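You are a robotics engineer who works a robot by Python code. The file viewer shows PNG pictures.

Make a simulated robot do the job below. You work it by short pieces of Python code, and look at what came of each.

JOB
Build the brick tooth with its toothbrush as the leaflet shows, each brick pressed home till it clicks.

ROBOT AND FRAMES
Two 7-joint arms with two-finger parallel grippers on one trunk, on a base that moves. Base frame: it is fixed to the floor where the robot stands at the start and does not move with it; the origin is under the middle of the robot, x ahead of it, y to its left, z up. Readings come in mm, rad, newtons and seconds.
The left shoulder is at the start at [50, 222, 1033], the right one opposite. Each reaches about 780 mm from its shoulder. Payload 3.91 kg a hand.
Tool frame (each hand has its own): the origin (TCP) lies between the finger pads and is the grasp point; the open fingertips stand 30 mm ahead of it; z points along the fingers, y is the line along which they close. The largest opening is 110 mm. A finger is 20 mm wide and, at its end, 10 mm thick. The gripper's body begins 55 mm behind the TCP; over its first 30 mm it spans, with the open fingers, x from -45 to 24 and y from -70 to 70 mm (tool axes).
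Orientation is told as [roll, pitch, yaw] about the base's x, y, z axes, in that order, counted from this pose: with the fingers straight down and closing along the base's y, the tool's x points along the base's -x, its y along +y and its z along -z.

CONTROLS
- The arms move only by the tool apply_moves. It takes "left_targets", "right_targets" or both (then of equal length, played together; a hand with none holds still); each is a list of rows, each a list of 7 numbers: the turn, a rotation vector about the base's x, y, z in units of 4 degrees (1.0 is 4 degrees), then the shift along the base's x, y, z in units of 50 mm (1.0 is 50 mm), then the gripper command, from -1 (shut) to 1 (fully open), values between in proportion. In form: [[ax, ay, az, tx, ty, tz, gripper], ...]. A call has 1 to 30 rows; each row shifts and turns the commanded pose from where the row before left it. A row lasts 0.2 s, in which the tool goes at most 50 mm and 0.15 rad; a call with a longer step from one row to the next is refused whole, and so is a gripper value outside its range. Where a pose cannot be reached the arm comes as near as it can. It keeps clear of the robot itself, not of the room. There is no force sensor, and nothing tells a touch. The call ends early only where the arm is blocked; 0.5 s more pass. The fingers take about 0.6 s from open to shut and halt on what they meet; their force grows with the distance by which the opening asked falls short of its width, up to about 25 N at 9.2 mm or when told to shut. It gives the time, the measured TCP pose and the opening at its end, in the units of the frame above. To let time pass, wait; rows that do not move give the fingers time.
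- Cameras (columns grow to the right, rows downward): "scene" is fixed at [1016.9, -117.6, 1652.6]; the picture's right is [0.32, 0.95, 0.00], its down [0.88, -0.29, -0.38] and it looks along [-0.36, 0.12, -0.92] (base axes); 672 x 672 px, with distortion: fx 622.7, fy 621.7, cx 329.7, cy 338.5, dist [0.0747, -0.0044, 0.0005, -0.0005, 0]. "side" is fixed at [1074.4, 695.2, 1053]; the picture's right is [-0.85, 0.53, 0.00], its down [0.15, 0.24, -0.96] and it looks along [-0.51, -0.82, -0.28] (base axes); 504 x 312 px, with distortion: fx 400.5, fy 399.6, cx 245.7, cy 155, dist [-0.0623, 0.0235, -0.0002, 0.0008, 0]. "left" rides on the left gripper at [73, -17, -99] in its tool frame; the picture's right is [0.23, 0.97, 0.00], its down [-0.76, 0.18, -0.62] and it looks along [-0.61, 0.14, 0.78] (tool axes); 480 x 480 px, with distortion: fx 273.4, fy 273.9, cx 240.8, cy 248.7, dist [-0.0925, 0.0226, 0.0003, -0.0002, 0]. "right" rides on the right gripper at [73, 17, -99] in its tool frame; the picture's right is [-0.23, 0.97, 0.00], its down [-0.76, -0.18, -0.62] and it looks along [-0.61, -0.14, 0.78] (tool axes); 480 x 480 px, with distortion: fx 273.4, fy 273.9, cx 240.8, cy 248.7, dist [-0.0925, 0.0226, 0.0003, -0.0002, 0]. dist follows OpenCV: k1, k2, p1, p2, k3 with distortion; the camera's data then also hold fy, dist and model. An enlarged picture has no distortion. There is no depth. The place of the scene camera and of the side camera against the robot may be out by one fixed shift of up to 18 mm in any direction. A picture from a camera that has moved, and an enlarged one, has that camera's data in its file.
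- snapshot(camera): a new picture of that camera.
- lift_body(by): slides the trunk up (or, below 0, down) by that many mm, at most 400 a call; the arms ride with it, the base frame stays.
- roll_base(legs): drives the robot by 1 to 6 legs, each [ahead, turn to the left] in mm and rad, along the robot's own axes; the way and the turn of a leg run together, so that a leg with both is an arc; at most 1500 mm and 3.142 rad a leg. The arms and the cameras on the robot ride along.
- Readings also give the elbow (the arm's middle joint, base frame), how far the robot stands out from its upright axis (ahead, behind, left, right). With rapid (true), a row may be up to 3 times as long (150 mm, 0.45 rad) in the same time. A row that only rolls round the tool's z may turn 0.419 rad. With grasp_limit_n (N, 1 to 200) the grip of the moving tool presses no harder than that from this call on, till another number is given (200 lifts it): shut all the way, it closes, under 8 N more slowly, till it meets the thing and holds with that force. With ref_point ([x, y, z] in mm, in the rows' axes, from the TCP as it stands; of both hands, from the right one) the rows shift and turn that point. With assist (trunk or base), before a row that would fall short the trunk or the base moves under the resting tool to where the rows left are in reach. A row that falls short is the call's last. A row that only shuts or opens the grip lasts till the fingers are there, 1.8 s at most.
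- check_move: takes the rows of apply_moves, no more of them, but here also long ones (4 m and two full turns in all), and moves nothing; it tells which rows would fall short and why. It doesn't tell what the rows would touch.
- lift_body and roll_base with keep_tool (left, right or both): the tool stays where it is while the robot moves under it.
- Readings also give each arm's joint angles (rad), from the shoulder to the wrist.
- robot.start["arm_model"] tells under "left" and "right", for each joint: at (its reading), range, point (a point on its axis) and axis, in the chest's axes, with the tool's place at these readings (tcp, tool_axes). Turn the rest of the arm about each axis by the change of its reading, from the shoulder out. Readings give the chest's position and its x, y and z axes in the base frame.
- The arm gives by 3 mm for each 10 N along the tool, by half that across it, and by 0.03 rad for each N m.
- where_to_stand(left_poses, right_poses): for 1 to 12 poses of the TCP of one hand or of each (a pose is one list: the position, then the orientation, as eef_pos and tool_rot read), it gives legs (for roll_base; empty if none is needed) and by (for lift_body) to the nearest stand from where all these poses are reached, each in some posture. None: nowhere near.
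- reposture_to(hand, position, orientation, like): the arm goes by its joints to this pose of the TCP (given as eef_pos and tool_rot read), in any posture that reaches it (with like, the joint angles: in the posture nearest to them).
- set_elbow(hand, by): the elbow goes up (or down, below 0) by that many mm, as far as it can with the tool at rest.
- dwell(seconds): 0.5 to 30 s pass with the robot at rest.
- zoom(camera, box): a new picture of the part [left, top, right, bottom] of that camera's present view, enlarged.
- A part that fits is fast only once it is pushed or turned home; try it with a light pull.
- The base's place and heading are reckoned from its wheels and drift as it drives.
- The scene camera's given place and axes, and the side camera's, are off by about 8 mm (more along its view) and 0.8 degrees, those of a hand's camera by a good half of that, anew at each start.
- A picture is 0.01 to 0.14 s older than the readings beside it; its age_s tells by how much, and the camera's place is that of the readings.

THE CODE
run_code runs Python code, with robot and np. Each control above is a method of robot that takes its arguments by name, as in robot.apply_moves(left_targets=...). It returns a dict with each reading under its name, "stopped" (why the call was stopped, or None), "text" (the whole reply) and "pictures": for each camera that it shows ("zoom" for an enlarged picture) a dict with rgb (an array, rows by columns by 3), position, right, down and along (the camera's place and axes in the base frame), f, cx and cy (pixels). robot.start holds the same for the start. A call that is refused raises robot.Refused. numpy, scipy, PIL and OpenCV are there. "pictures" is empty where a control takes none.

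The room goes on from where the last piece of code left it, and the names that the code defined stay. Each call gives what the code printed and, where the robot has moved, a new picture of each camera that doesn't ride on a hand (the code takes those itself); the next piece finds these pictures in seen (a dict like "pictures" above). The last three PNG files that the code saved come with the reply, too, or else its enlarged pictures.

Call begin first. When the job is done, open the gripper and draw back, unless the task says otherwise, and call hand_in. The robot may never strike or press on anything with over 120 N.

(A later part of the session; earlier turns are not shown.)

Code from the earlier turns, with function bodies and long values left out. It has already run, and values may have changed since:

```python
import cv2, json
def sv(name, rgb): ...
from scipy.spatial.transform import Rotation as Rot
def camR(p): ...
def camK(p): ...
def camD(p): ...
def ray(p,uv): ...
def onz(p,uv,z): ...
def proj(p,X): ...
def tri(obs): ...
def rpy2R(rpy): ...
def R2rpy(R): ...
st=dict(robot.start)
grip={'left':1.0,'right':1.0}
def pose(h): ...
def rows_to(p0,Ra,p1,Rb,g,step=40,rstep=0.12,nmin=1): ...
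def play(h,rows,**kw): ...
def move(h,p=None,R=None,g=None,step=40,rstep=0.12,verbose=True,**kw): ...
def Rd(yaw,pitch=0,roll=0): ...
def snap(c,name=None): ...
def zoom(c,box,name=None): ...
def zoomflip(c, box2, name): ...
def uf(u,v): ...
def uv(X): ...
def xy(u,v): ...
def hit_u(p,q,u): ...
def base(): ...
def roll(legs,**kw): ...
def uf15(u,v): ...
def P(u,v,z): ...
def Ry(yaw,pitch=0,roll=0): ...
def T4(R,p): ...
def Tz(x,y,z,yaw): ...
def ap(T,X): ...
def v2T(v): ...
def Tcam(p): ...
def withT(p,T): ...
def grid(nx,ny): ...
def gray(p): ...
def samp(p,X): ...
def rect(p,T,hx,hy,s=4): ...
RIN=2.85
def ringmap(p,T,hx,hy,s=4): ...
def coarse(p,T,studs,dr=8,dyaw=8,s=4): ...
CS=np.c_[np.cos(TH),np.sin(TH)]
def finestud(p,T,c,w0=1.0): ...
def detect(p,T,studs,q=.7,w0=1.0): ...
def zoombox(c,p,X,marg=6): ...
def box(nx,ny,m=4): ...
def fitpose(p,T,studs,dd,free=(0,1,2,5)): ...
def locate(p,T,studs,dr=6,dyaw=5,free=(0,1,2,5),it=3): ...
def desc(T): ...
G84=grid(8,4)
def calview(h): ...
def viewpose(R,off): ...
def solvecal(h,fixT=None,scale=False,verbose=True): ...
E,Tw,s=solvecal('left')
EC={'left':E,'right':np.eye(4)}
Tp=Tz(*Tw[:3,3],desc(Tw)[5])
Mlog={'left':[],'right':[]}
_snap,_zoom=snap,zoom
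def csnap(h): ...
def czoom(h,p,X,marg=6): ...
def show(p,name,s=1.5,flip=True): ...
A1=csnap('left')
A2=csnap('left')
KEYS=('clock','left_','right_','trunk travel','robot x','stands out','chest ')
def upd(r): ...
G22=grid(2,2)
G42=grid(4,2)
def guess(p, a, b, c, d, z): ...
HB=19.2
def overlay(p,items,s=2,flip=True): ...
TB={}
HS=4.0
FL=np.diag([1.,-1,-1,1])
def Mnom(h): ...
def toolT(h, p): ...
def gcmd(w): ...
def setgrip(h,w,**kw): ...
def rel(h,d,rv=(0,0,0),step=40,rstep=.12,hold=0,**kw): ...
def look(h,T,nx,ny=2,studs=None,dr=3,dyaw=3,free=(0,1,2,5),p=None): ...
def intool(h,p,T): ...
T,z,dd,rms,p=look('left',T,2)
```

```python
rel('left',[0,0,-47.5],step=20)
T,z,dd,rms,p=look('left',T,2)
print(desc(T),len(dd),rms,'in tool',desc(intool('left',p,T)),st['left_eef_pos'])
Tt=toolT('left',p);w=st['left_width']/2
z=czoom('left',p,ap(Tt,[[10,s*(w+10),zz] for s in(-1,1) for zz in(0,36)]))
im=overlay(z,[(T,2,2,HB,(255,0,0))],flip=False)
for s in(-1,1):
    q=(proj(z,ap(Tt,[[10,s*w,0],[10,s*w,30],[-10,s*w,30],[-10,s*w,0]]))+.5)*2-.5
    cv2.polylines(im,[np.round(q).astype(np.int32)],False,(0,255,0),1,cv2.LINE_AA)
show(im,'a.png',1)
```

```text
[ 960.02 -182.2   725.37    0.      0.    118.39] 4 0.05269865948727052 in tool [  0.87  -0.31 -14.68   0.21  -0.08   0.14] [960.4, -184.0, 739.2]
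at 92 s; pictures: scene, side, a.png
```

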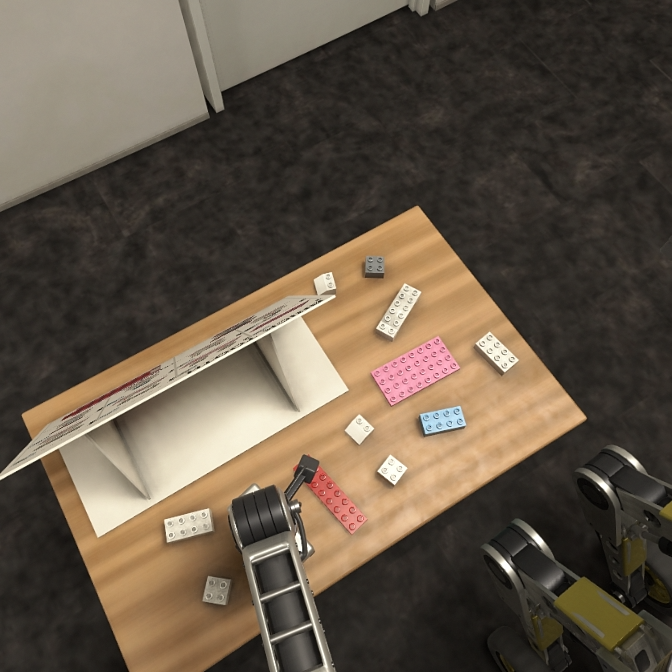

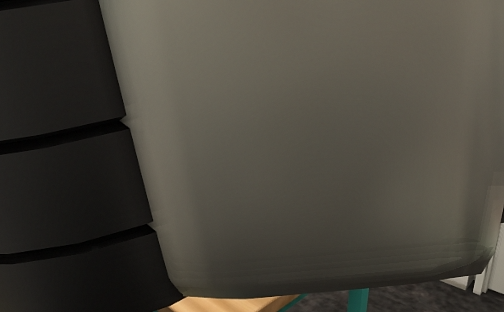

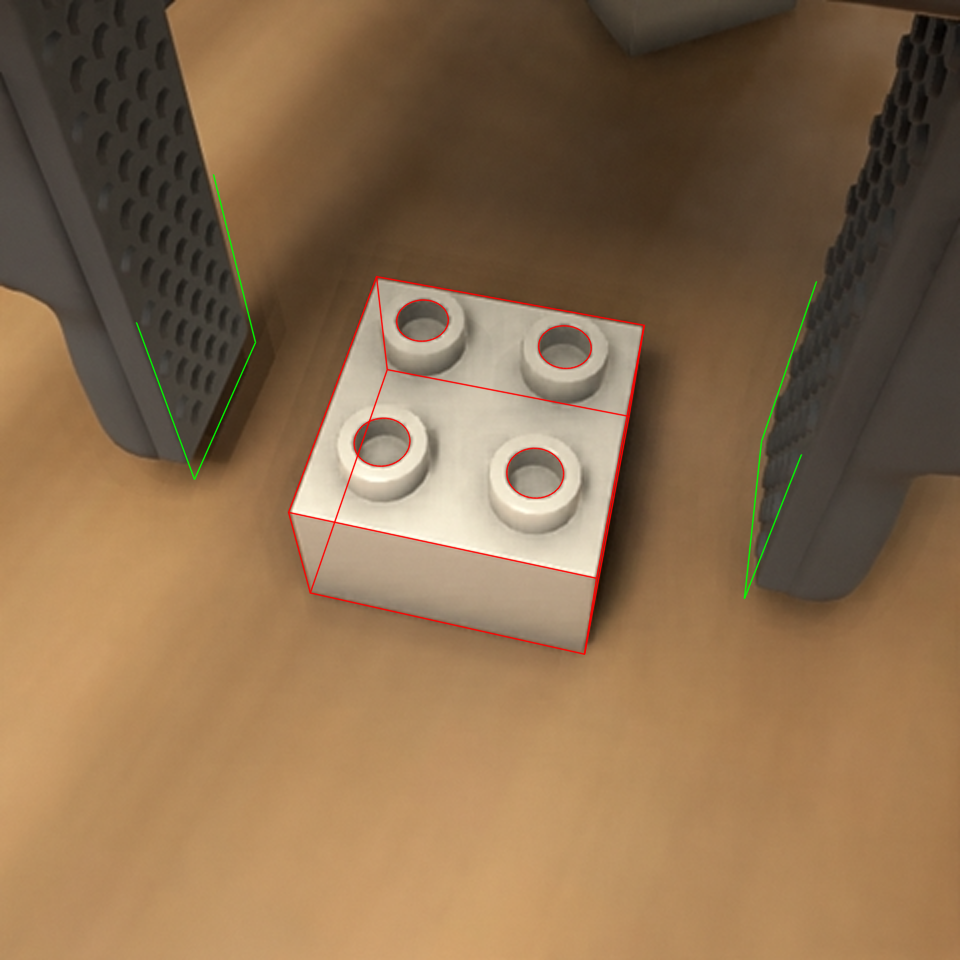

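```python
rel('left',[0,0,-1.2])
setgrip('left',0)
T,z,dd,rms,p=look('left',T,2); print('closed',desc(intool('left',p,T)),len(dd),rms)
Th=np.linalg.inv(toolT('left',p))@T
rel('left',[0,0,60],step=20)
p=csnap('left')
T,z,dd,rms,p=look('left',toolT('left',p)@Th,2,p=p,free=range(6)); print('lifted',desc(intool('left',p,T)),len(dd),rms,st['left_width'])
sv('a.png',overlay(z,[(T,2,2,HB,(255,0,0))]))
```

```text
width 30.8
closed [  0.9   -0.1  -12.71   0.18  -0.08   0.09] 4 0.2908630733627762
lifted [  0.58  -0.03 -13.26   0.35   0.54   0.07] 4 0.1298909177429508 30.8
at 94 s; pictures: scene, side, a.png
```

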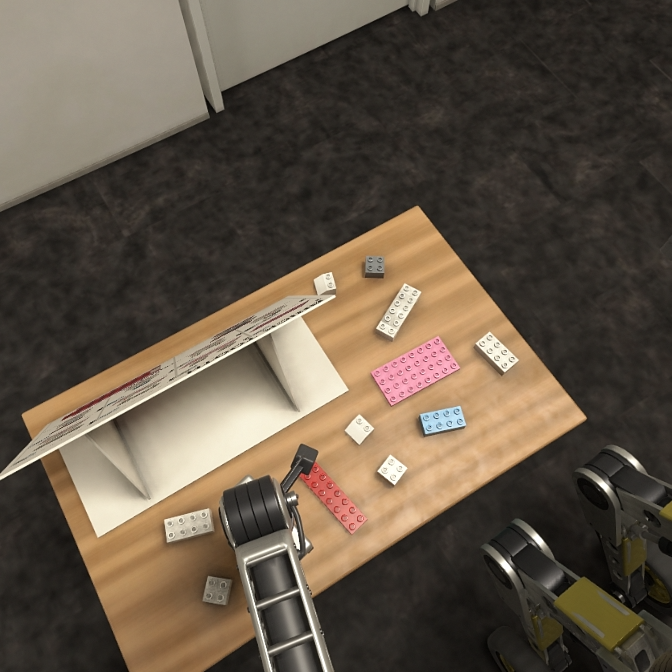

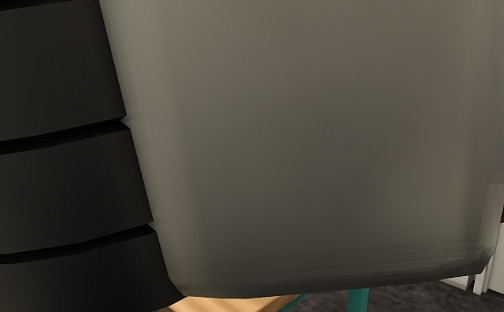

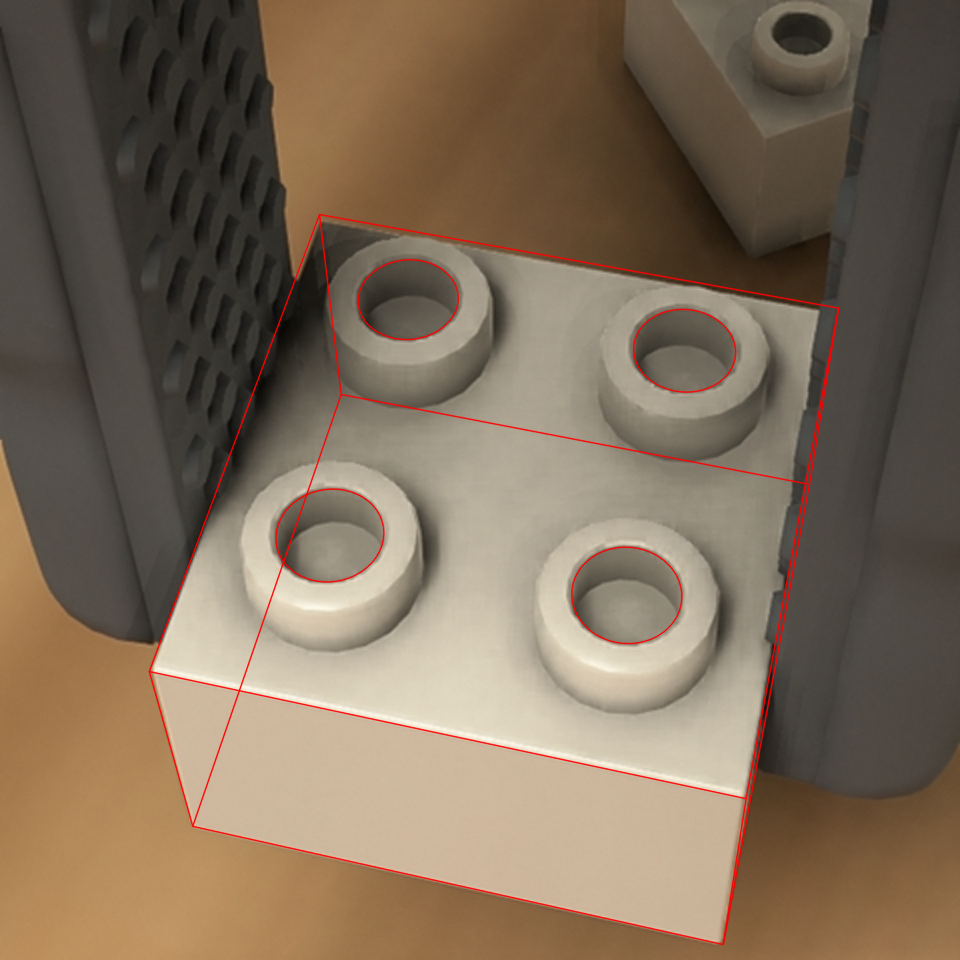

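```python
HS=4.4
placed=[]   # (name,x,level,nx,h) in the plate frame
def raybox(o,X,Tb,lo,hi):
    Ti=np.linalg.inv(Tb);o=ap(Ti,o);d=ap(Ti,X)-o
    with np.errstate(divide='ignore',invalid='ignore'):
        t1=(np.array(lo)-o)/d;t2=(np.array(hi)-o)/d
    tn=np.minimum(t1,t2).max(-1);tf=np.maximum(t1,t2).min(-1)
    return (tn<tf)&(tf>0)&(tn<.995)
def boxes(h,p,held=None):
    Tt=toolT(h,p);w=st[h+'_width']/2
    B=[(Tt,[-10.5,w-.3,-55],[10.5,w+11,30]),(Tt,[-10.5,-w-11,-55],[10.5,-w+.3,30]),(Tt,[-11,w+5,-55],[11,w+17,10]),(Tt,[-11,-w-17,-55],[11,-w-5,10]),(Tt,[-45,-75,-90],[25,75,-52])]
    for n,x,zt,nx,hh in placed: B.append((Tp@Tz(x,0,zt,0),[-nx*8,-16,-HS-hh],[nx*8,16,-1]))
    if held is not None: B.append((held[0],[-held[1]*8,-16,-HS-held[2]],[held[1]*8,16,-1]))
    return B
def visible(p,T,G,B):
    keep=[]
    for g in G:
        X=ap(T,g+np.c_[CS[::6]*4.2,np.zeros(8)]);q=proj(p,X)
        ok=(q>4).all() and (q<476).all() and not any(raybox(p['position'],X,*b).any() for b in B)
        keep.append(ok)
    return G[np.array(keep)]
def lookG(h,p,T,G,dr=2.5,dyaw=2,free=(0,1,2,5)):
    X=ap(T,np.vstack([G+[a,b,0] for a in(-9,9) for b in(-9,9)]))
    z=czoom(h,p,X,2); T2,dd,rms=locate(z,T,G,dr,dyaw,free); return T2,z,dd,rms
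H={}  # held: name, nx, h, studs, Th (in the tool), target (in the plate frame)
def measure(h='left',hand=True,verbose=True,hfree=(0,1,2,5)):
    global Tp
    p=csnap(h);Tt=toolT(h,p);Tb=Tt@H['Th'];zb=None
    if hand:
        G=visible(p,Tb,H['G'],boxes(h,p)[:5])
        Tb2,zb,db,rb=lookG(h,p,Tb,G,dr=0,free=hfree)
        if rb>1 or len(db)<len(G)*.7: Tb2,zb,db,rb=lookG(h,p,Tb,G,dr=3,free=hfree)
    else: Tb2,db,rb=Tb,[],0
    G=visible(p,Tp,G84,boxes(h,p,(Tb,H['nx'],H['h'])))
    T2,zp,dp,rp=lookG(h,p,Tp,G,free=(0,1,2,5))
    if rp<.8 and len(dp)>=5: Tp=T2
    else: print('plate not found well',len(dp),rp)
    tgt=Tp@H['tgt'];e=np.linalg.inv(tgt)@Tb;e2=np.linalg.inv(tgt)@Tb2
    if verbose: print('err',desc(e),'| seen',desc(e2)[[0,1,2,5]],len(db),round(rb,2),'| plate',desc(Tp)[[0,1,2,5]],len(dp),'/',len(G),round(rp,2),'| z',st[h+'_eef_pos'][2])
    H.update(p=p,zp=zp,zb=zb,Tb=Tb,Tb2=Tb2,e=e,e2=e2,Tt=Tt)
    return e,e2
def goerr(want,h='left',e=None,rot=True,**kw):
    # move so that the brick comes to 'want' (x,y,z in the target frame)
    tgt=Tp@H['tgt'];Tb=tgt@(H['e'] if e is None else e);Tw=tgt@Tz(*want,0)
    if not rot: Tw[:3,:3]=Tb[:3,:3]
    Tt=H['Tt'];Tn=Tw@np.linalg.inv(Tb)@Tt
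    return rel(h,Tn[:3,3]-Tt[:3,3],Rot.from_matrix(Tn[:3,:3]@Tt[:3,:3].T).as_rotvec(),**kw)
H.update(name='w22b',nx=2,h=HB,G=G22,Th=FL@Tz(.7,-.08,-13.35,.1),tgt=Tz(-32,0,HB,0))
Tt=Tp@H['tgt']@Tz(0,0,30,0)@np.linalg.inv(H['Th'])
move('left',Tt[:3,3]+[0,0,25],Tt[:3,:3]); move('left',Tt[:3,3],Tt[:3,:3])
measure()
goerr([0,0,12]); measure()
show(H['p'],'a.png'); sv('b.png',overlay(H['zp'],[(Tp,8,4,6.4,(0,255,0))]))
```

```text
left at [779.2  53.9 800.1] rpy [ -0.63  -0.11 -76.6 ] err [-1.68 -0.32  1.4 ] [-0.26  0.59  0.16] w 30.4
left at [780.4  53.6 771. ] rpy [  0.34  -0.06 -76.95] err [-0.48 -0.62 -2.7 ] [ 0.02 -0.35 -0.19] w 30.4
err [ 0.49  0.38 27.69 -0.45 -0.13 -0.17] | seen [ 0.7   0.49 27.95 -0.27] 4 0.58 | plate [772.95  85.76 709.36 103.36] 18 / 18 0.13 | z 771.0
err [-1.5  -0.5  12.59  0.31  0.07 -0.14] | seen [-1.21 -0.34 12.79 -0.31] 4 0.35 | plate [773.67  86.1  711.92 103.31] 17 / 17 0.15 | z 756.4
at 97 s; pictures: scene, side, a.png, b.png
```

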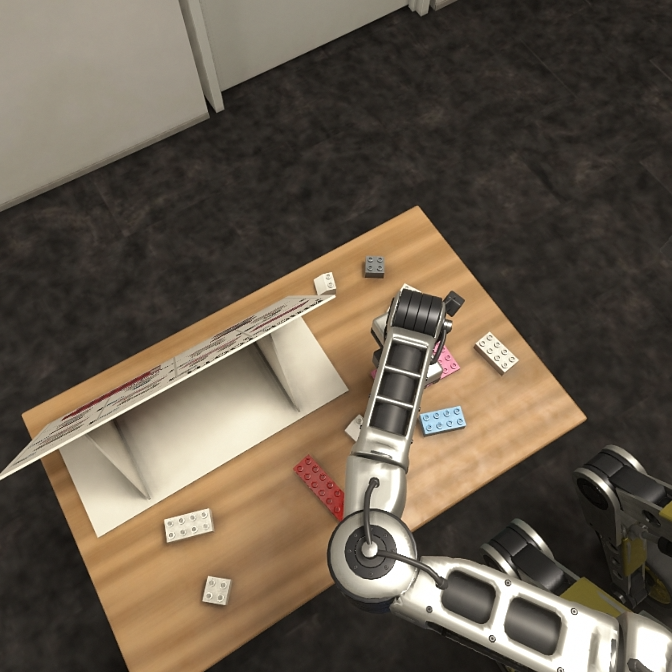

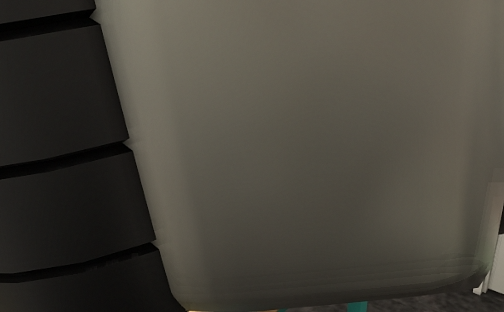

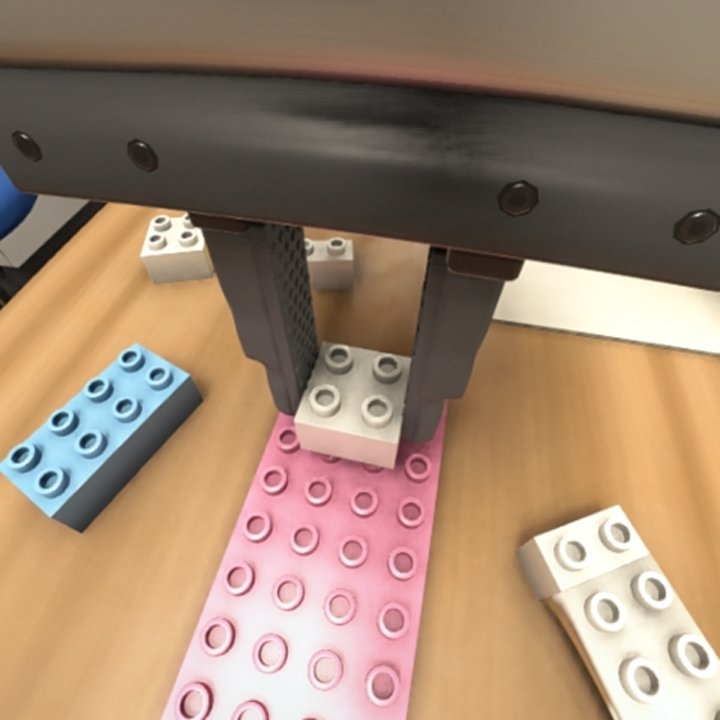

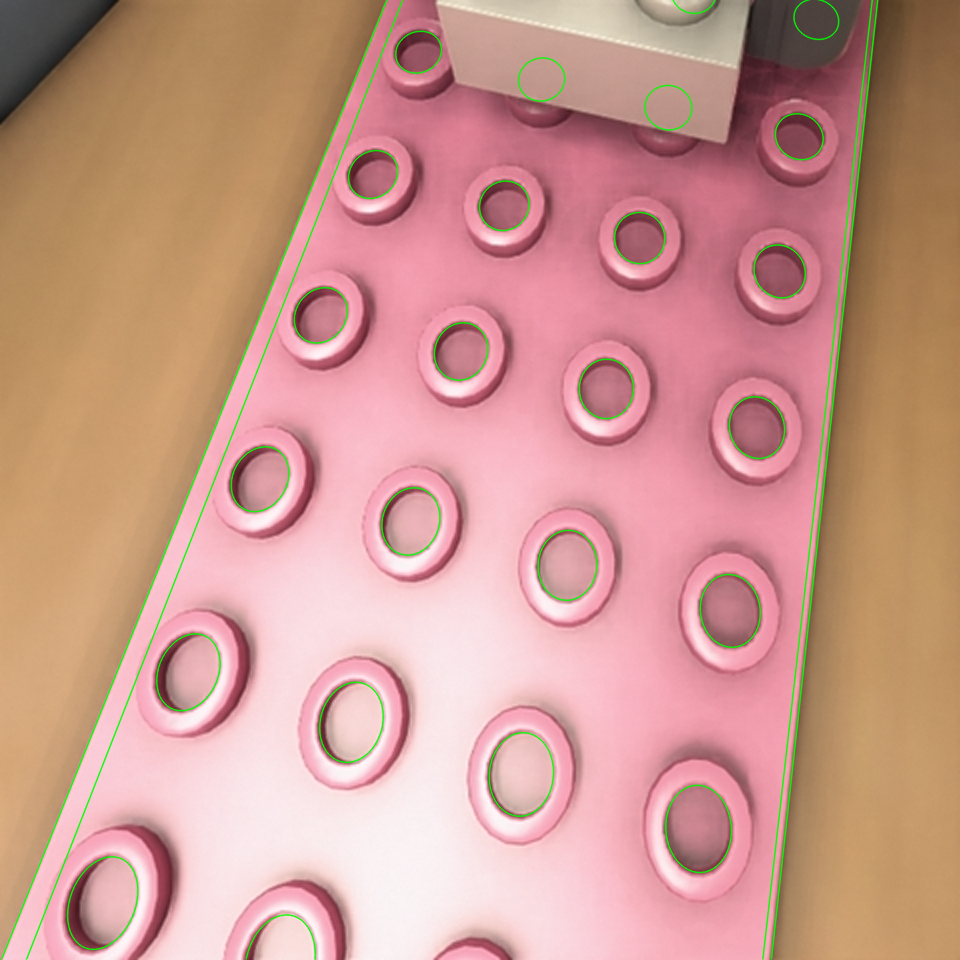

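```python
def dwell(s=.5): return upd(robot.dwell(seconds=s))
measure(hand=False); dwell(); measure(hand=False); dwell(1); measure(hand=False)
for i in range(3):
    goerr([0,0,10]); measure(hand=False); dwell(); measure(hand=False); print()
sv('a.png',H['zp']['rgb'][:2,:2])
```

```text
err [-1.57 -0.57 12.56  0.31  0.09 -0.14] | seen [-1.57 -0.57 12.56 -0.14] 0 0 | plate [773.66  86.08 711.89 103.31] 17 / 17 0.15 | z 756.4
err [-1.78 -0.65 12.53  0.29  0.09 -0.14] | seen [-1.78 -0.65 12.53 -0.14] 0 0 | plate [773.73  86.12 711.98 103.31] 17 / 17 0.13 | z 756.4
err [-1.77 -0.64 12.59  0.32  0.11 -0.14] | seen [-1.77 -0.64 12.59 -0.14] 0 0 | plate [773.67  86.15 711.98 103.3 ] 17 / 17 0.15 | z 756.5
err [ 0.92  0.15 10.2  -0.17  0.11  0.21] | seen [ 0.92  0.15 10.2   0.21] 0 0 | plate [774.19  86.16 710.96 103.37] 17 / 17 0.15 | z 754.2
err [ 0.66 -0.    9.87 -0.15  0.11  0.15] | seen [ 0.66 -0.    9.87  0.15] 0 0 | plate [774.03  86.33 711.12 103.39] 17 / 17 0.14 | z 754.0

err [ 0.59 -0.02  9.96 -0.14  0.11  0.16] | seen [ 0.59 -0.02  9.96  0.16] 0 0 | plate [774.03  86.29 711.15 103.38] 17 / 17 0.15 | z 754.1
err [ 0.52  0.02 10.06 -0.13  0.11  0.16] | seen [ 0.52  0.02 10.06  0.16] 0 0 | plate [774.07  86.36 711.18 103.39] 17 / 17 0.15 | z 754.1

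err [-0.18  0.62  9.49  0.25 -0.2  -0.23] | seen [-0.18  0.62  9.49 -0.23] 0 0 | plate [773.12  86.49 710.7  103.3 ] 17 / 17 0.15 | z 752.3
err [-0.07  0.33  8.91  0.19 -0.17 -0.21] | seen [-0.07  0.33  8.91 -0.21] 0 0 | plate [773.03  86.25 711.02 103.31] 16 / 16 0.14 | z 752.0
at 102 s; pictures: scene, side
```

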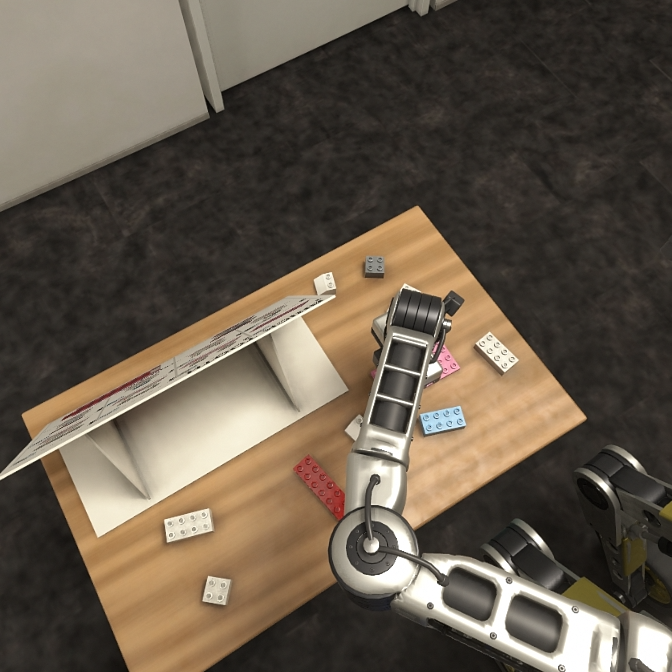

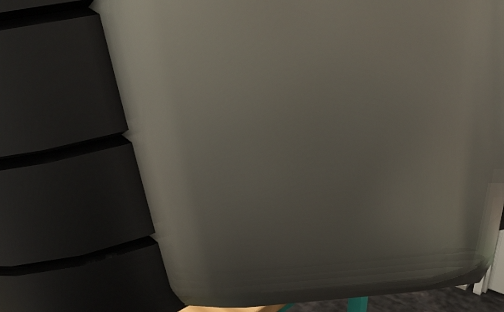

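```python
for dz in(3,2.5,2,2):
    rel('left',[0,0,-dz],hold=2); measure()
show(H['p'],'a.png'); sv('b.png',overlay(H['zp'],[(Tp,8,4,6.4,(0,255,0)),(Tp@H['tgt'],2,2,HB,(255,0,0))]))
```

```text
err [-0.27 -0.06  6.42  0.14 -0.13 -0.18] | seen [ 0.38  0.31  6.82 -0.28] 4 0.52 | plate [774.09  84.87 711.09 103.26] 17 / 17 0.13 | z 750.5
err [-0.2  -0.14  4.27  0.2  -0.07 -0.21] | seen [ 0.47  0.22  4.69 -0.29] 4 0.52 | plate [773.29  86.69 711.67 103.4 ] 17 / 17 0.14 | z 748.2
err [-0.77 -0.48  3.33  0.26  0.01 -0.09] | seen [-0.1  -0.14  3.75 -0.17] 4 0.53 | plate [772.75  86.09 710.84 103.22] 16 / 16 0.14 | z 747.7
err [-0.75 -0.44  3.1   0.29 -0.02 -0.07] | seen [-0.13 -0.14  3.44 -0.14] 4 0.57 | plate [772.8   86.14 710.86 103.22] 16 / 16 0.14 | z 747.5
at 104 s; pictures: scene, side, a.png, b.png
```

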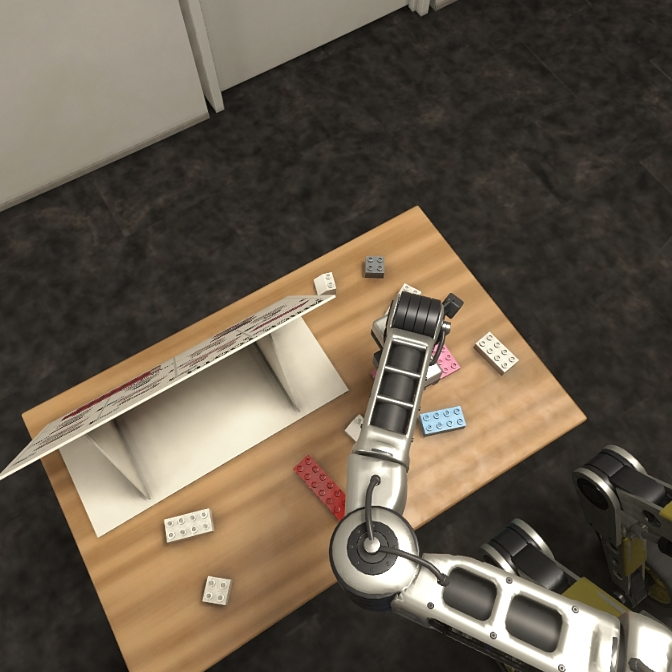

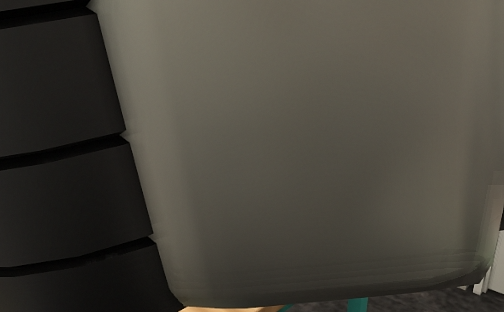

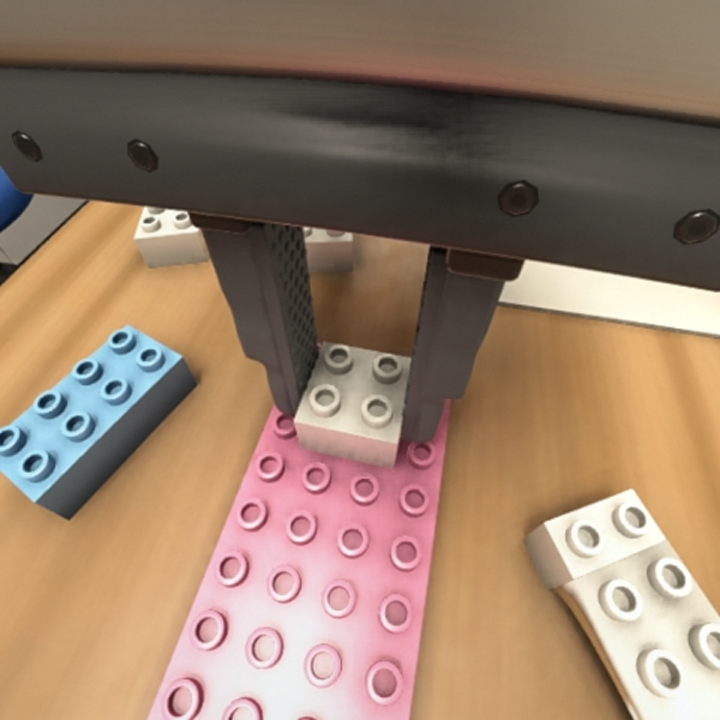

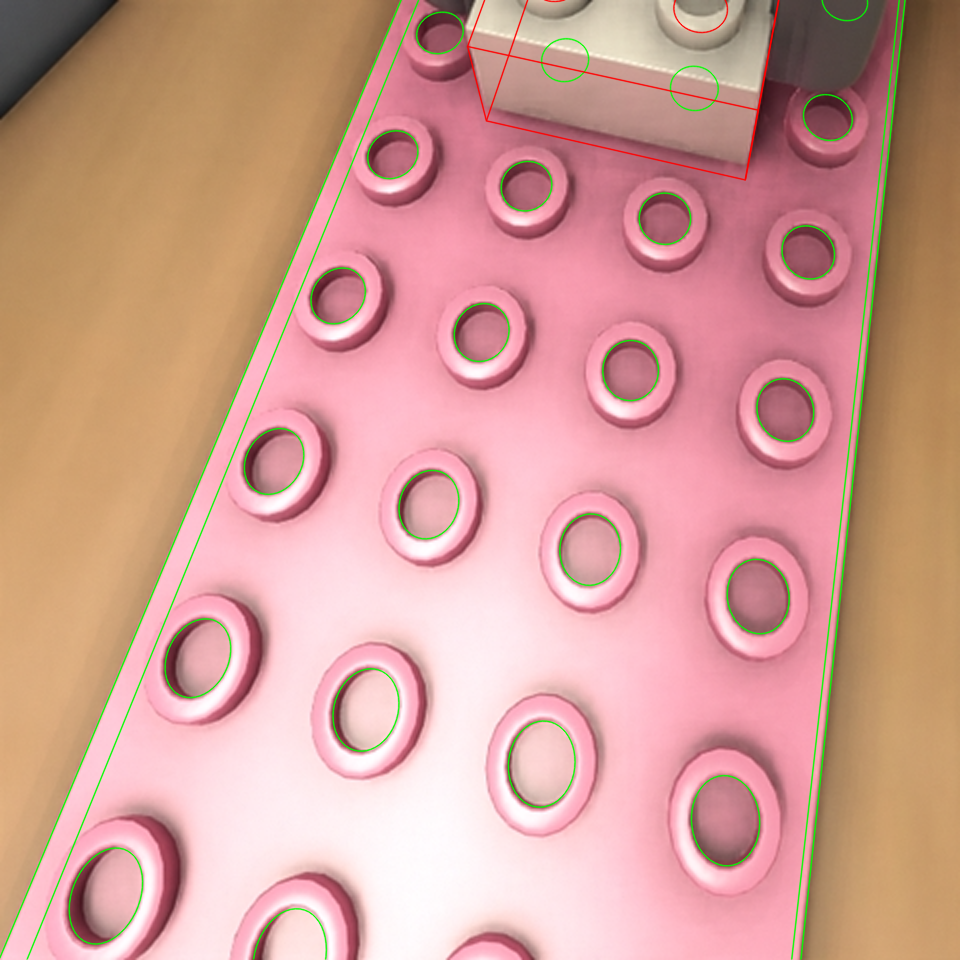

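```python
def freezeM(h):
    L=[];
    for m in Mlog[h]:
        if not L or np.abs(m-L[-1]).max()>.15: L.append(m)
    print(len(L),np.mean([m[:3,3] for m in L],0),np.std([m[:3,3] for m in L],0))
    MF[h]=T4(Rot.from_matrix([m[:3,:3] for m in L]).mean().as_matrix(),[73,-17 if h=='left' else 17,-99])
MF={};freezeM('left')
def Mnom(h): return MF[h]
measure(); H['Th']=np.linalg.inv(H['Tt'])@H['Tb2']; print(desc(FL@H['Th']))
over=3.9
for i in range(5):
    rel('left',[0,0,-2],hold=1); over+=2; e,e2=measure()
    if e2[2,3]<.7: break
print('commanded below contact',over)
sv('b.png',overlay(H['zb'],[(Tp@H['tgt'],2,2,HB,(255,0,0))]))
```

```text
15 [ 73.43 -17.66 -99.13] [0.77 0.6  0.7 ]
err [-0.31  0.18  3.18  0.28 -0.02 -0.07] | seen [-0.15 -0.15  3.37 -0.14] 4 0.47 | plate [772.8   86.14 710.86 103.23] 16 / 16 0.14 | z 747.5
[  0.86  -0.41 -13.15  -0.     0.     0.03]
err [-0.17 -0.15  2.94  0.28 -0.1  -0.12] | seen [-0.15 -0.14  2.99 -0.14] 4 0.53 | plate [772.45  86.29 711.   103.14] 16 / 16 0.12 | z 746.7
err [-0.17 -0.11  0.34  0.19 -0.05 -0.13] | seen [-0.11 -0.09  0.46 -0.14] 4 0.53 | plate [772.6   86.06 711.18 103.18] 16 / 16 0.13 | z 743.5
commanded below contact 7.9
at 105 s; pictures: scene, side, b.png
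```

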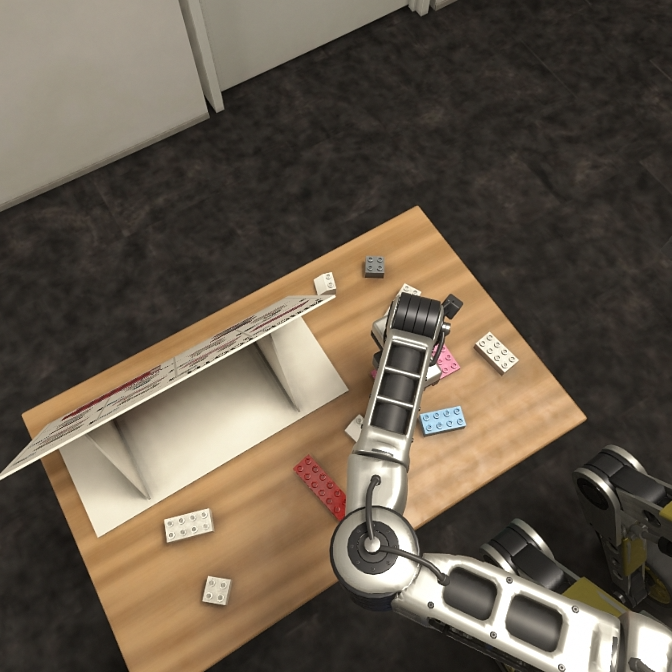

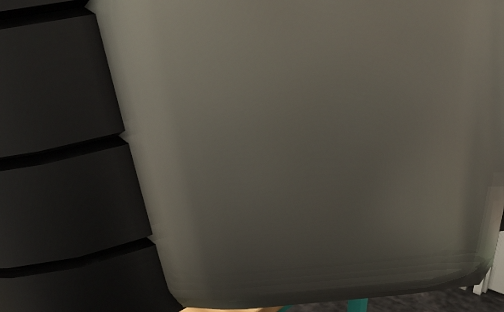

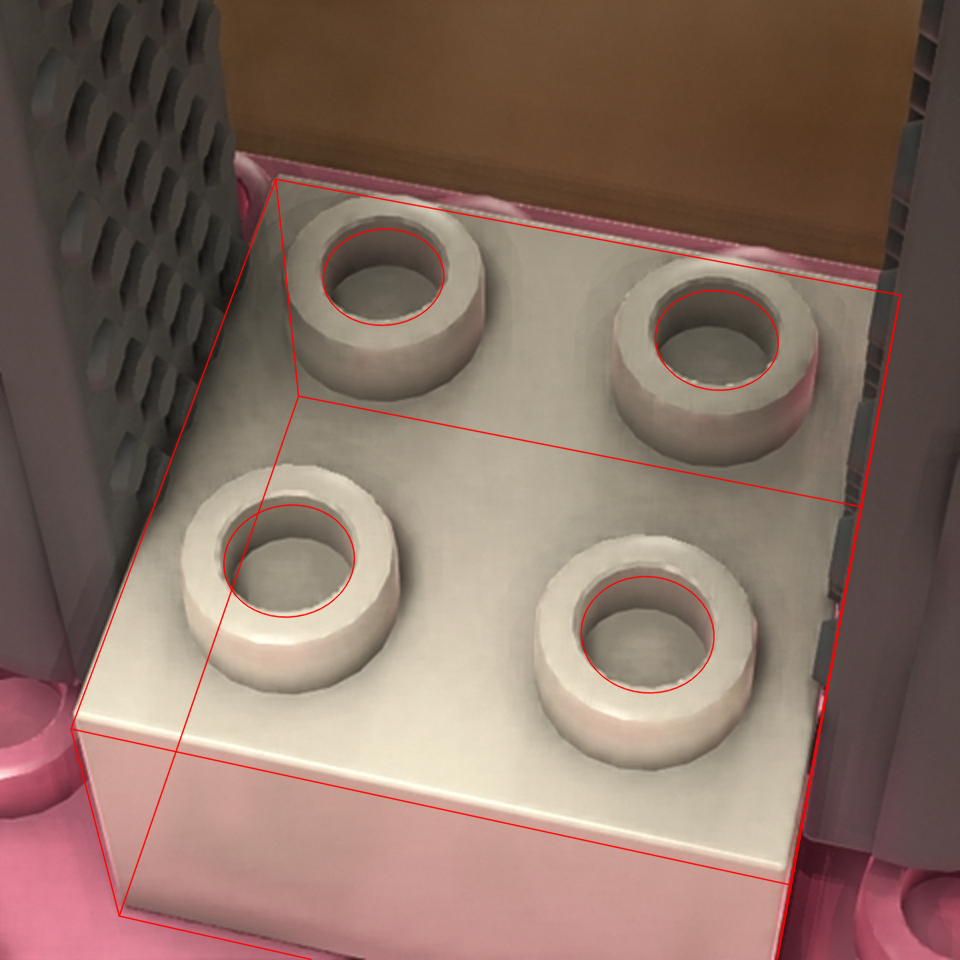

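```python
for i in range(2):
    rel('left',[0,0,-2],hold=1); over+=2; e,e2=measure()
rel('left',[0,0,over-3.3],step=4,hold=1); measure()
rel('left',[0,0,2.5],hold=2); 
Tp0=Tp.copy()
measure()
G=visible(H['p'],Tp,G84,boxes('left',H['p'],(H['Tb'],2,HB)))
T,dd,rms=locate(H['zp'],Tp,G,0,free=range(6));print(desc(T),rms,desc(np.linalg.inv(T@H['tgt'])@H['Tb2']))
sv('b.png',overlay(H['zb'],[(T@H['tgt'],2,2,HB,(255,0,0))]))
```

```text
err [-0.14 -0.11  0.32  0.18 -0.   -0.11] | seen [-0.09 -0.09  0.42 -0.19] 4 0.56 | plate [772.64  86.04 711.17 103.17] 16 / 16 0.15 | z 743.5
err [-0.12 -0.05  0.28  0.13  0.07 -0.12] | seen [-0.06 -0.03  0.41 -0.18] 4 0.55 | plate [772.64  86.02 711.12 103.17] 16 / 16 0.14 | z 743.4
err [-0.13 -0.1   0.22  0.14  0.   -0.1 ] | seen [-0.09 -0.08  0.31 -0.12] 4 0.52 | plate [772.71  86.02 711.29 103.09] 16 / 16 0.14 | z 743.5
err [-0.15 -0.11  0.18  0.14 -0.04 -0.11] | seen [-0.11 -0.09  0.25 -0.1 ] 4 0.51 | plate [773.39  87.42 714.87 103.12] 16 / 16 0.13 | z 747.1
[773.39  87.42 714.86  -0.27   0.1  103.14] 0.10260374456994366 [-0.14 -0.17  0.21  0.41 -0.14 -0.11]
at 108 s; pictures: scene, side, b.png
```

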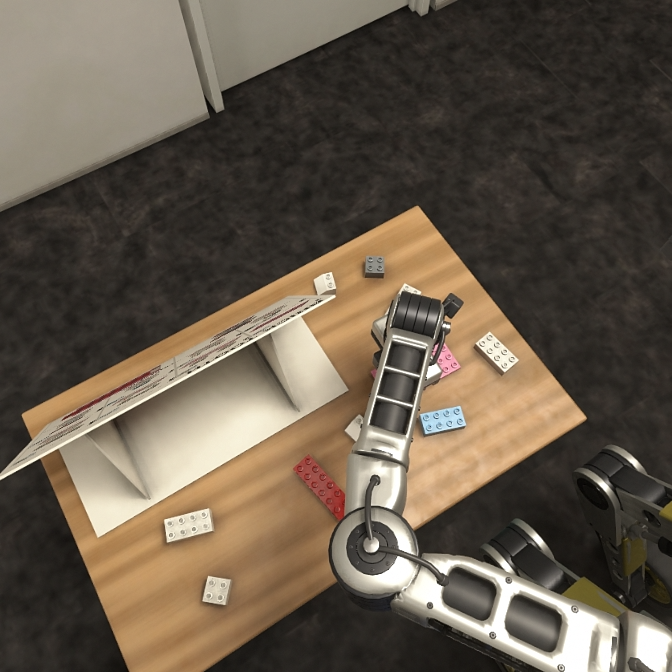

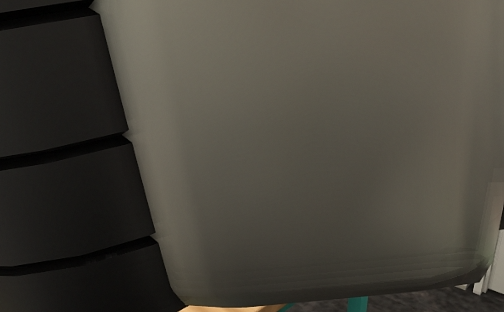

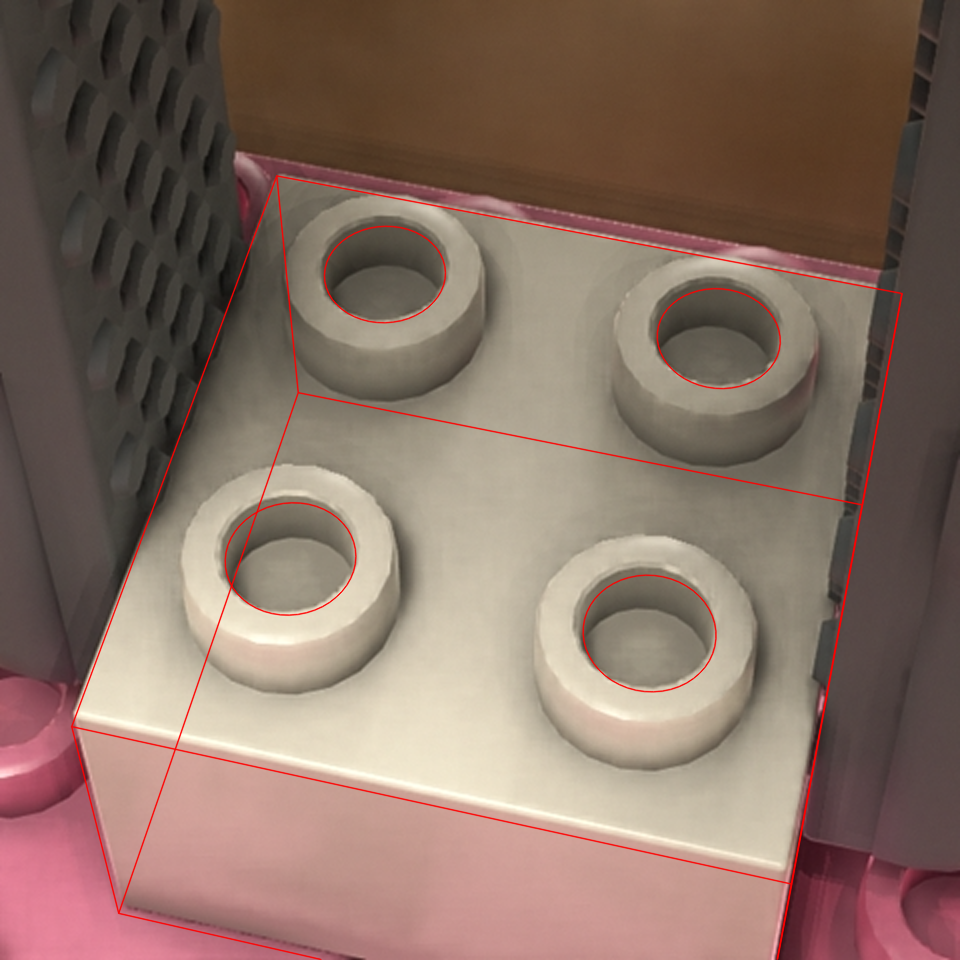

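```python
def release(h='left',up=45,w=50):
    setgrip(h,w); rel(h,[0,0,up],step=15)
    placed.append((H['name'],H['tgt'][0,3],H['tgt'][2,3],H['nx'],H['h']))
rel('left',[0,0,-4.2],hold=1); measure(); release()
def hover(name,nx,h='left',w=62,xoff=0,G=None,dr=6,dyaw=8):
    T=TB[name];G=grid(nx,2) if G is None else G
    grip[h]=gcmd(w);Tt=T@Tz(xoff,0,60,0)@FL
    move(h,Tt[:3,3],Tt[:3,:3]);p=csnap(h)
    Gv=visible(p,T,G,boxes(h,p))
    T,z,dd,rms=lookG(h,p,T,Gv,dr,dyaw)
    print(name,desc(T),len(dd),'/',len(Gv),round(rms,2),'in tool',desc(intool(h,p,T)))
    assert rms<.6 and len(dd)>=min(len(Gv),4)
    TB[name]=T;H.update(p=p,zb=z);return p
def grab(name,nx,h='left',xoff=0,depth=13.4,hh=HB,G=None,lift=60,**kw):
    T=TB[name];G=grid(nx,2) if G is None else G;p=H['p']
    for k in range(3):
        Tt=toolT(h,p);Tn=T@Tz(xoff,0,depth+(8 if k==0 else 0),0)@FL
        d=Tn[:3,3]-Tt[:3,3]
        if k==2 and np.abs(d).max()<.7: break
        rel(h,d,Rot.from_matrix(Tn[:3,:3]@Tt[:3,:3].T).as_rotvec(),step=15,hold=1)
        p=csnap(h);Gv=visible(p,T,G,boxes(h,p));T,z,dd,rms=lookG(h,p,T,Gv,2.5,2)
        print('  in tool',desc(intool(h,p,T)),len(dd),round(rms,2)); assert rms<1.2
    TB[name]=T;Th0=intool(h,p,T)
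    setgrip(h,0,**kw)
    Th=FL@Tz(Th0[0,3],0,Th0[2,3],0)
    rel(h,[0,0,lift],step=20)
    p=csnap(h);Tt=toolT(h,p);Gv=visible(p,Tt@Th,G,boxes(h,p)[:5])
    T,z,dd,rms=lookG(h,p,Tt@Th,Gv,2,2)
    print('  held',desc(intool(h,p,T)),len(dd),round(rms,2),'w',st[h+'_width'])
    H.update(name=name,nx=nx,h=hh,G=G,Th=np.linalg.inv(Tt)@T if rms<1.2 else Th,p=p,zb=z,Tb2=T,Tt=Tt)
X=onz(A1,[uf15(*q) for q in[(560,490),(591,485),(577,455)]],724)
c=(X[0]+X[2])/2;e=X[1]-X[0];TB['w22a']=Tz(*c,np.degrees(np.arctan2(e[1],e[0])));print(desc(TB['w22a']),uv(c))
hover('w22a',2)
show(H['p'],'a.png')
```

```text
err [-0.15 -0.12  0.32  0.19 -0.05 -0.12] | seen [-0.08 -0.1   0.45 -0.15] 4 0.54 | plate [772.69  85.44 711.4  103.19] 16 / 16 0.12 | z 743.1
width 50.9
[915.06  -0.3  724.     0.     0.   125.31] [361.04 302.15]
left at [913.5  -0.  783.3] rpy [ -0.06   0.11 -54.77] err [-1.56  0.3  -0.7 ] [ 0.06  0.11 -0.08] w 61.4
w22a [914.63  -0.77 723.6    0.     0.   125.1 ] 4 / 4 0.05 in tool [ -1.17  -1.73 -58.77  -0.05   0.01  -0.1 ]
at 111 s; pictures: scene, side, a.png
```

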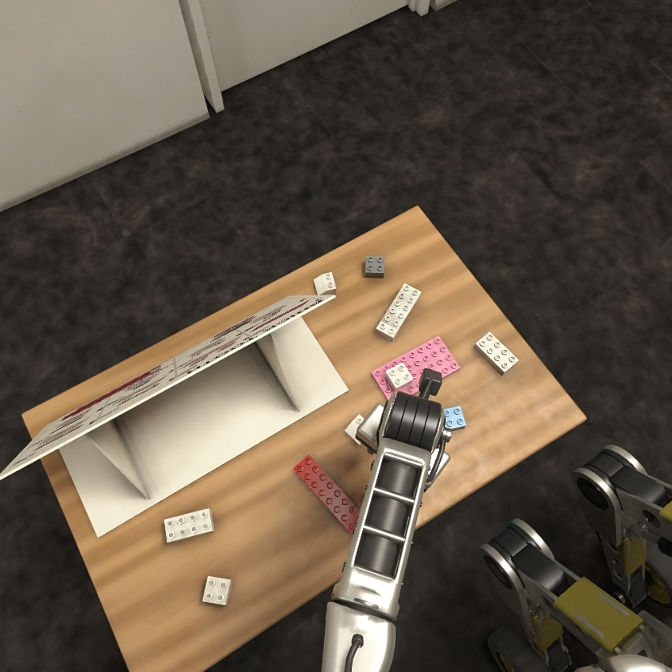

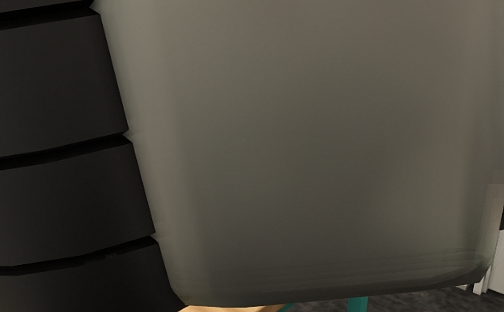

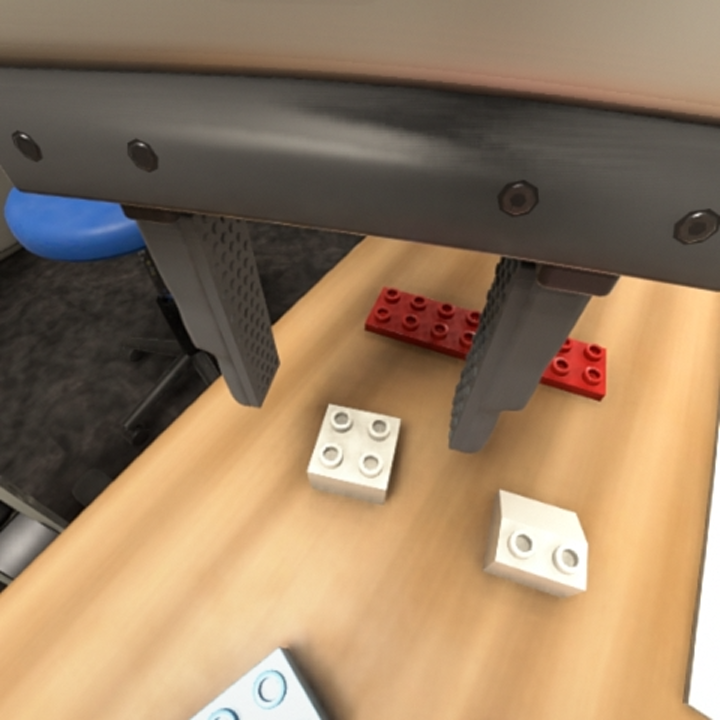

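```python
def detect(p,T,studs,q=.7,w0=1.0):
    out=[]
    for k,s in enumerate(studs):
        Ts=T@Tz(0,0,s[2],0)
        f=finestud(p,Ts,s,w0)
        if f and f[2]>q and f[3]>.05: out.append((k,proj(p,ap(Ts,[*f[0],0])),f))
    return out
def locate(p,T,studs,dr=6,dyaw=5,free=(0,1,2,5),it=3):
    if dr:
        zs_,cnt=np.unique(studs[:,2].round(2),return_counts=True);z0=zs_[cnt.argmax()]
        G=studs[np.abs(studs[:,2]-z0)<.1];c=G.mean(0)
        T,b=coarse(p,T@Tz(*c,0),G-c,dr,dyaw);T=T@Tz(*-c,0)
    for i in range(it):
        dd=detect(p,T,studs)
        if len(dd)<2: return T,dd,99
        T,rms=fitpose(p,T,studs,dd,free)
    return T,dd,rms
PG={}  # studs of the placed bricks
def refstuds():
    L=[G84]+[PG.get(n,grid(nx,2))+[x,0,zt] for n,x,zt,nx,hh in placed]
    return np.vstack(L)
def measure(h='left',hand=True,verbose=True,hfree=(0,1,2,5),pfree=(0,1,2,5),adopt=False):
    global Tp
    p=csnap(h);Tt=toolT(h,p);Tb=Tt@H['Th'];zb=None
    if hand:
        G=visible(p,Tb,H['G'],boxes(h,p)[:5])
        Tb2,zb,db,rb=lookG(h,p,Tb,G,dr=0,free=hfree)
        if rb>1 or len(db)<len(G)*.7: Tb2,zb,db,rb=lookG(h,p,Tb,G,dr=3,free=hfree)
        if adopt and rb<1: H['Th']=np.linalg.inv(Tt)@Tb2;Tb=Tb2
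    else: Tb2,db,rb=Tb,[],0
    G=visible(p,Tp,refstuds(),boxes(h,p,(Tb,H['nx'],H['h'])))
    T2,zp,dp,rp=lookG(h,p,Tp,G,dr=3.5,free=pfree)
    ok=rp<.8 and len(dp)>=3
    if ok: Tp=T2
    else: print('plate not found well',len(dp),rp)
    tgt=Tp@H['tgt'];e=np.linalg.inv(tgt)@Tb;e2=np.linalg.inv(tgt)@Tb2
    if verbose: print('err',desc(e),'| seen',desc(e2)[[0,1,2,5]],len(db),round(rb,2),'| plate',desc(Tp)[[0,1,2,5]],len(dp),'/',len(G),round(rp,2),'| z',st[h+'_eef_pos'][2])
    H.update(p=p,zp=zp,zb=zb,Tb=Tb,Tb2=Tb2,e=e,e2=e2,Tt=Tt,ok=ok,Gp=G,dp=dp)
    return e,e2
def carry(tgt,h='left',above=30,dx=0,zsafe=None):
    H['tgt']=tgt;Tt=Tp@tgt@Tz(dx,0,above,0)@np.linalg.inv(H['Th'])
    p0,_=pose(h);zs_=max(p0[2],Tt[2,3]+20) if zsafe is None else zsafe
    if zs_>p0[2]+3: move(h,[*p0[:2],zs_],verbose=False)
    move(h,[*Tt[:2,3],zs_],Tt[:3,:3],verbose=False);move(h,Tt[:3,3],Tt[:3,:3],step=20)
    measure(h)
def align(want,h='left',tol=.45,n=6):
    for i in range(n):
        d=desc(H['e']);r=d[:3]-want
        if np.abs(r[:2]).max()<tol and abs(r[2])<1.2 and np.abs(d[3:]).max()<.45: return True
        assert H['ok']
        goerr(want,h,hold=2,step=10,rot=np.abs(d[3:]).max()>.25); measure(h,hand=False)
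    return False
def allov(z,extra=[]):
    return overlay(z,[(Tp,8,4,6.4,(0,255,0))]+[(Tp@Tz(x,0,zt,0),nx,2,hh,(0,0,255)) for n,x,zt,nx,hh in placed]+extra)
grab('w22a',2)
carry(Tz(32,0,HB,0))
print(align([0,0,8]));measure()
show(H['p'],'a.png');sv('b.png',allov(H['zp']))
```

```text
in tool [  0.17   0.67 -21.37   0.07  -0.08   0.05] 4 0.11
  in tool [ -0.55  -0.49 -13.19   0.04  -0.07   0.02] 4 0.1
  in tool [  0.42   0.64 -14.59  -0.25   0.35   0.04] 4 0.09
width 30.3
  held [  0.48  -0.37 -14.44   0.     0.    -0.04] 4 0.51 w 30.3
left at [766.3 115.7 774.8] rpy [  0.11  -0.06 -76.55] err [ 1.16 -0.34 -0.24] [-0.03 -0.12  0.22] w 30.3
err [-1.17  1.04 30.57 -0.09 -0.11  0.31] | seen [-1.08  1.06 30.77  0.35] 4 0.81 | plate [772.75  86.51 710.27 103.15] 9 / 9 0.12 | z 774.8
err [-0.14 -0.19  7.31  0.14  0.39 -0.25] | seen [-0.14 -0.19  7.31 -0.25] 0 0 | plate [773.08  87.11 711.7  103.12] 5 / 5 0.06 | z 752.0
True
err [-0.15 -0.19  7.3   0.14  0.39 -0.24] | seen [-0.06 -0.17  7.5  -0.18] 4 0.82 | plate [773.06  87.11 711.71 103.11] 5 / 5 0.09 | z 752.0
at 119 s; pictures: scene, side, a.png, b.png
```

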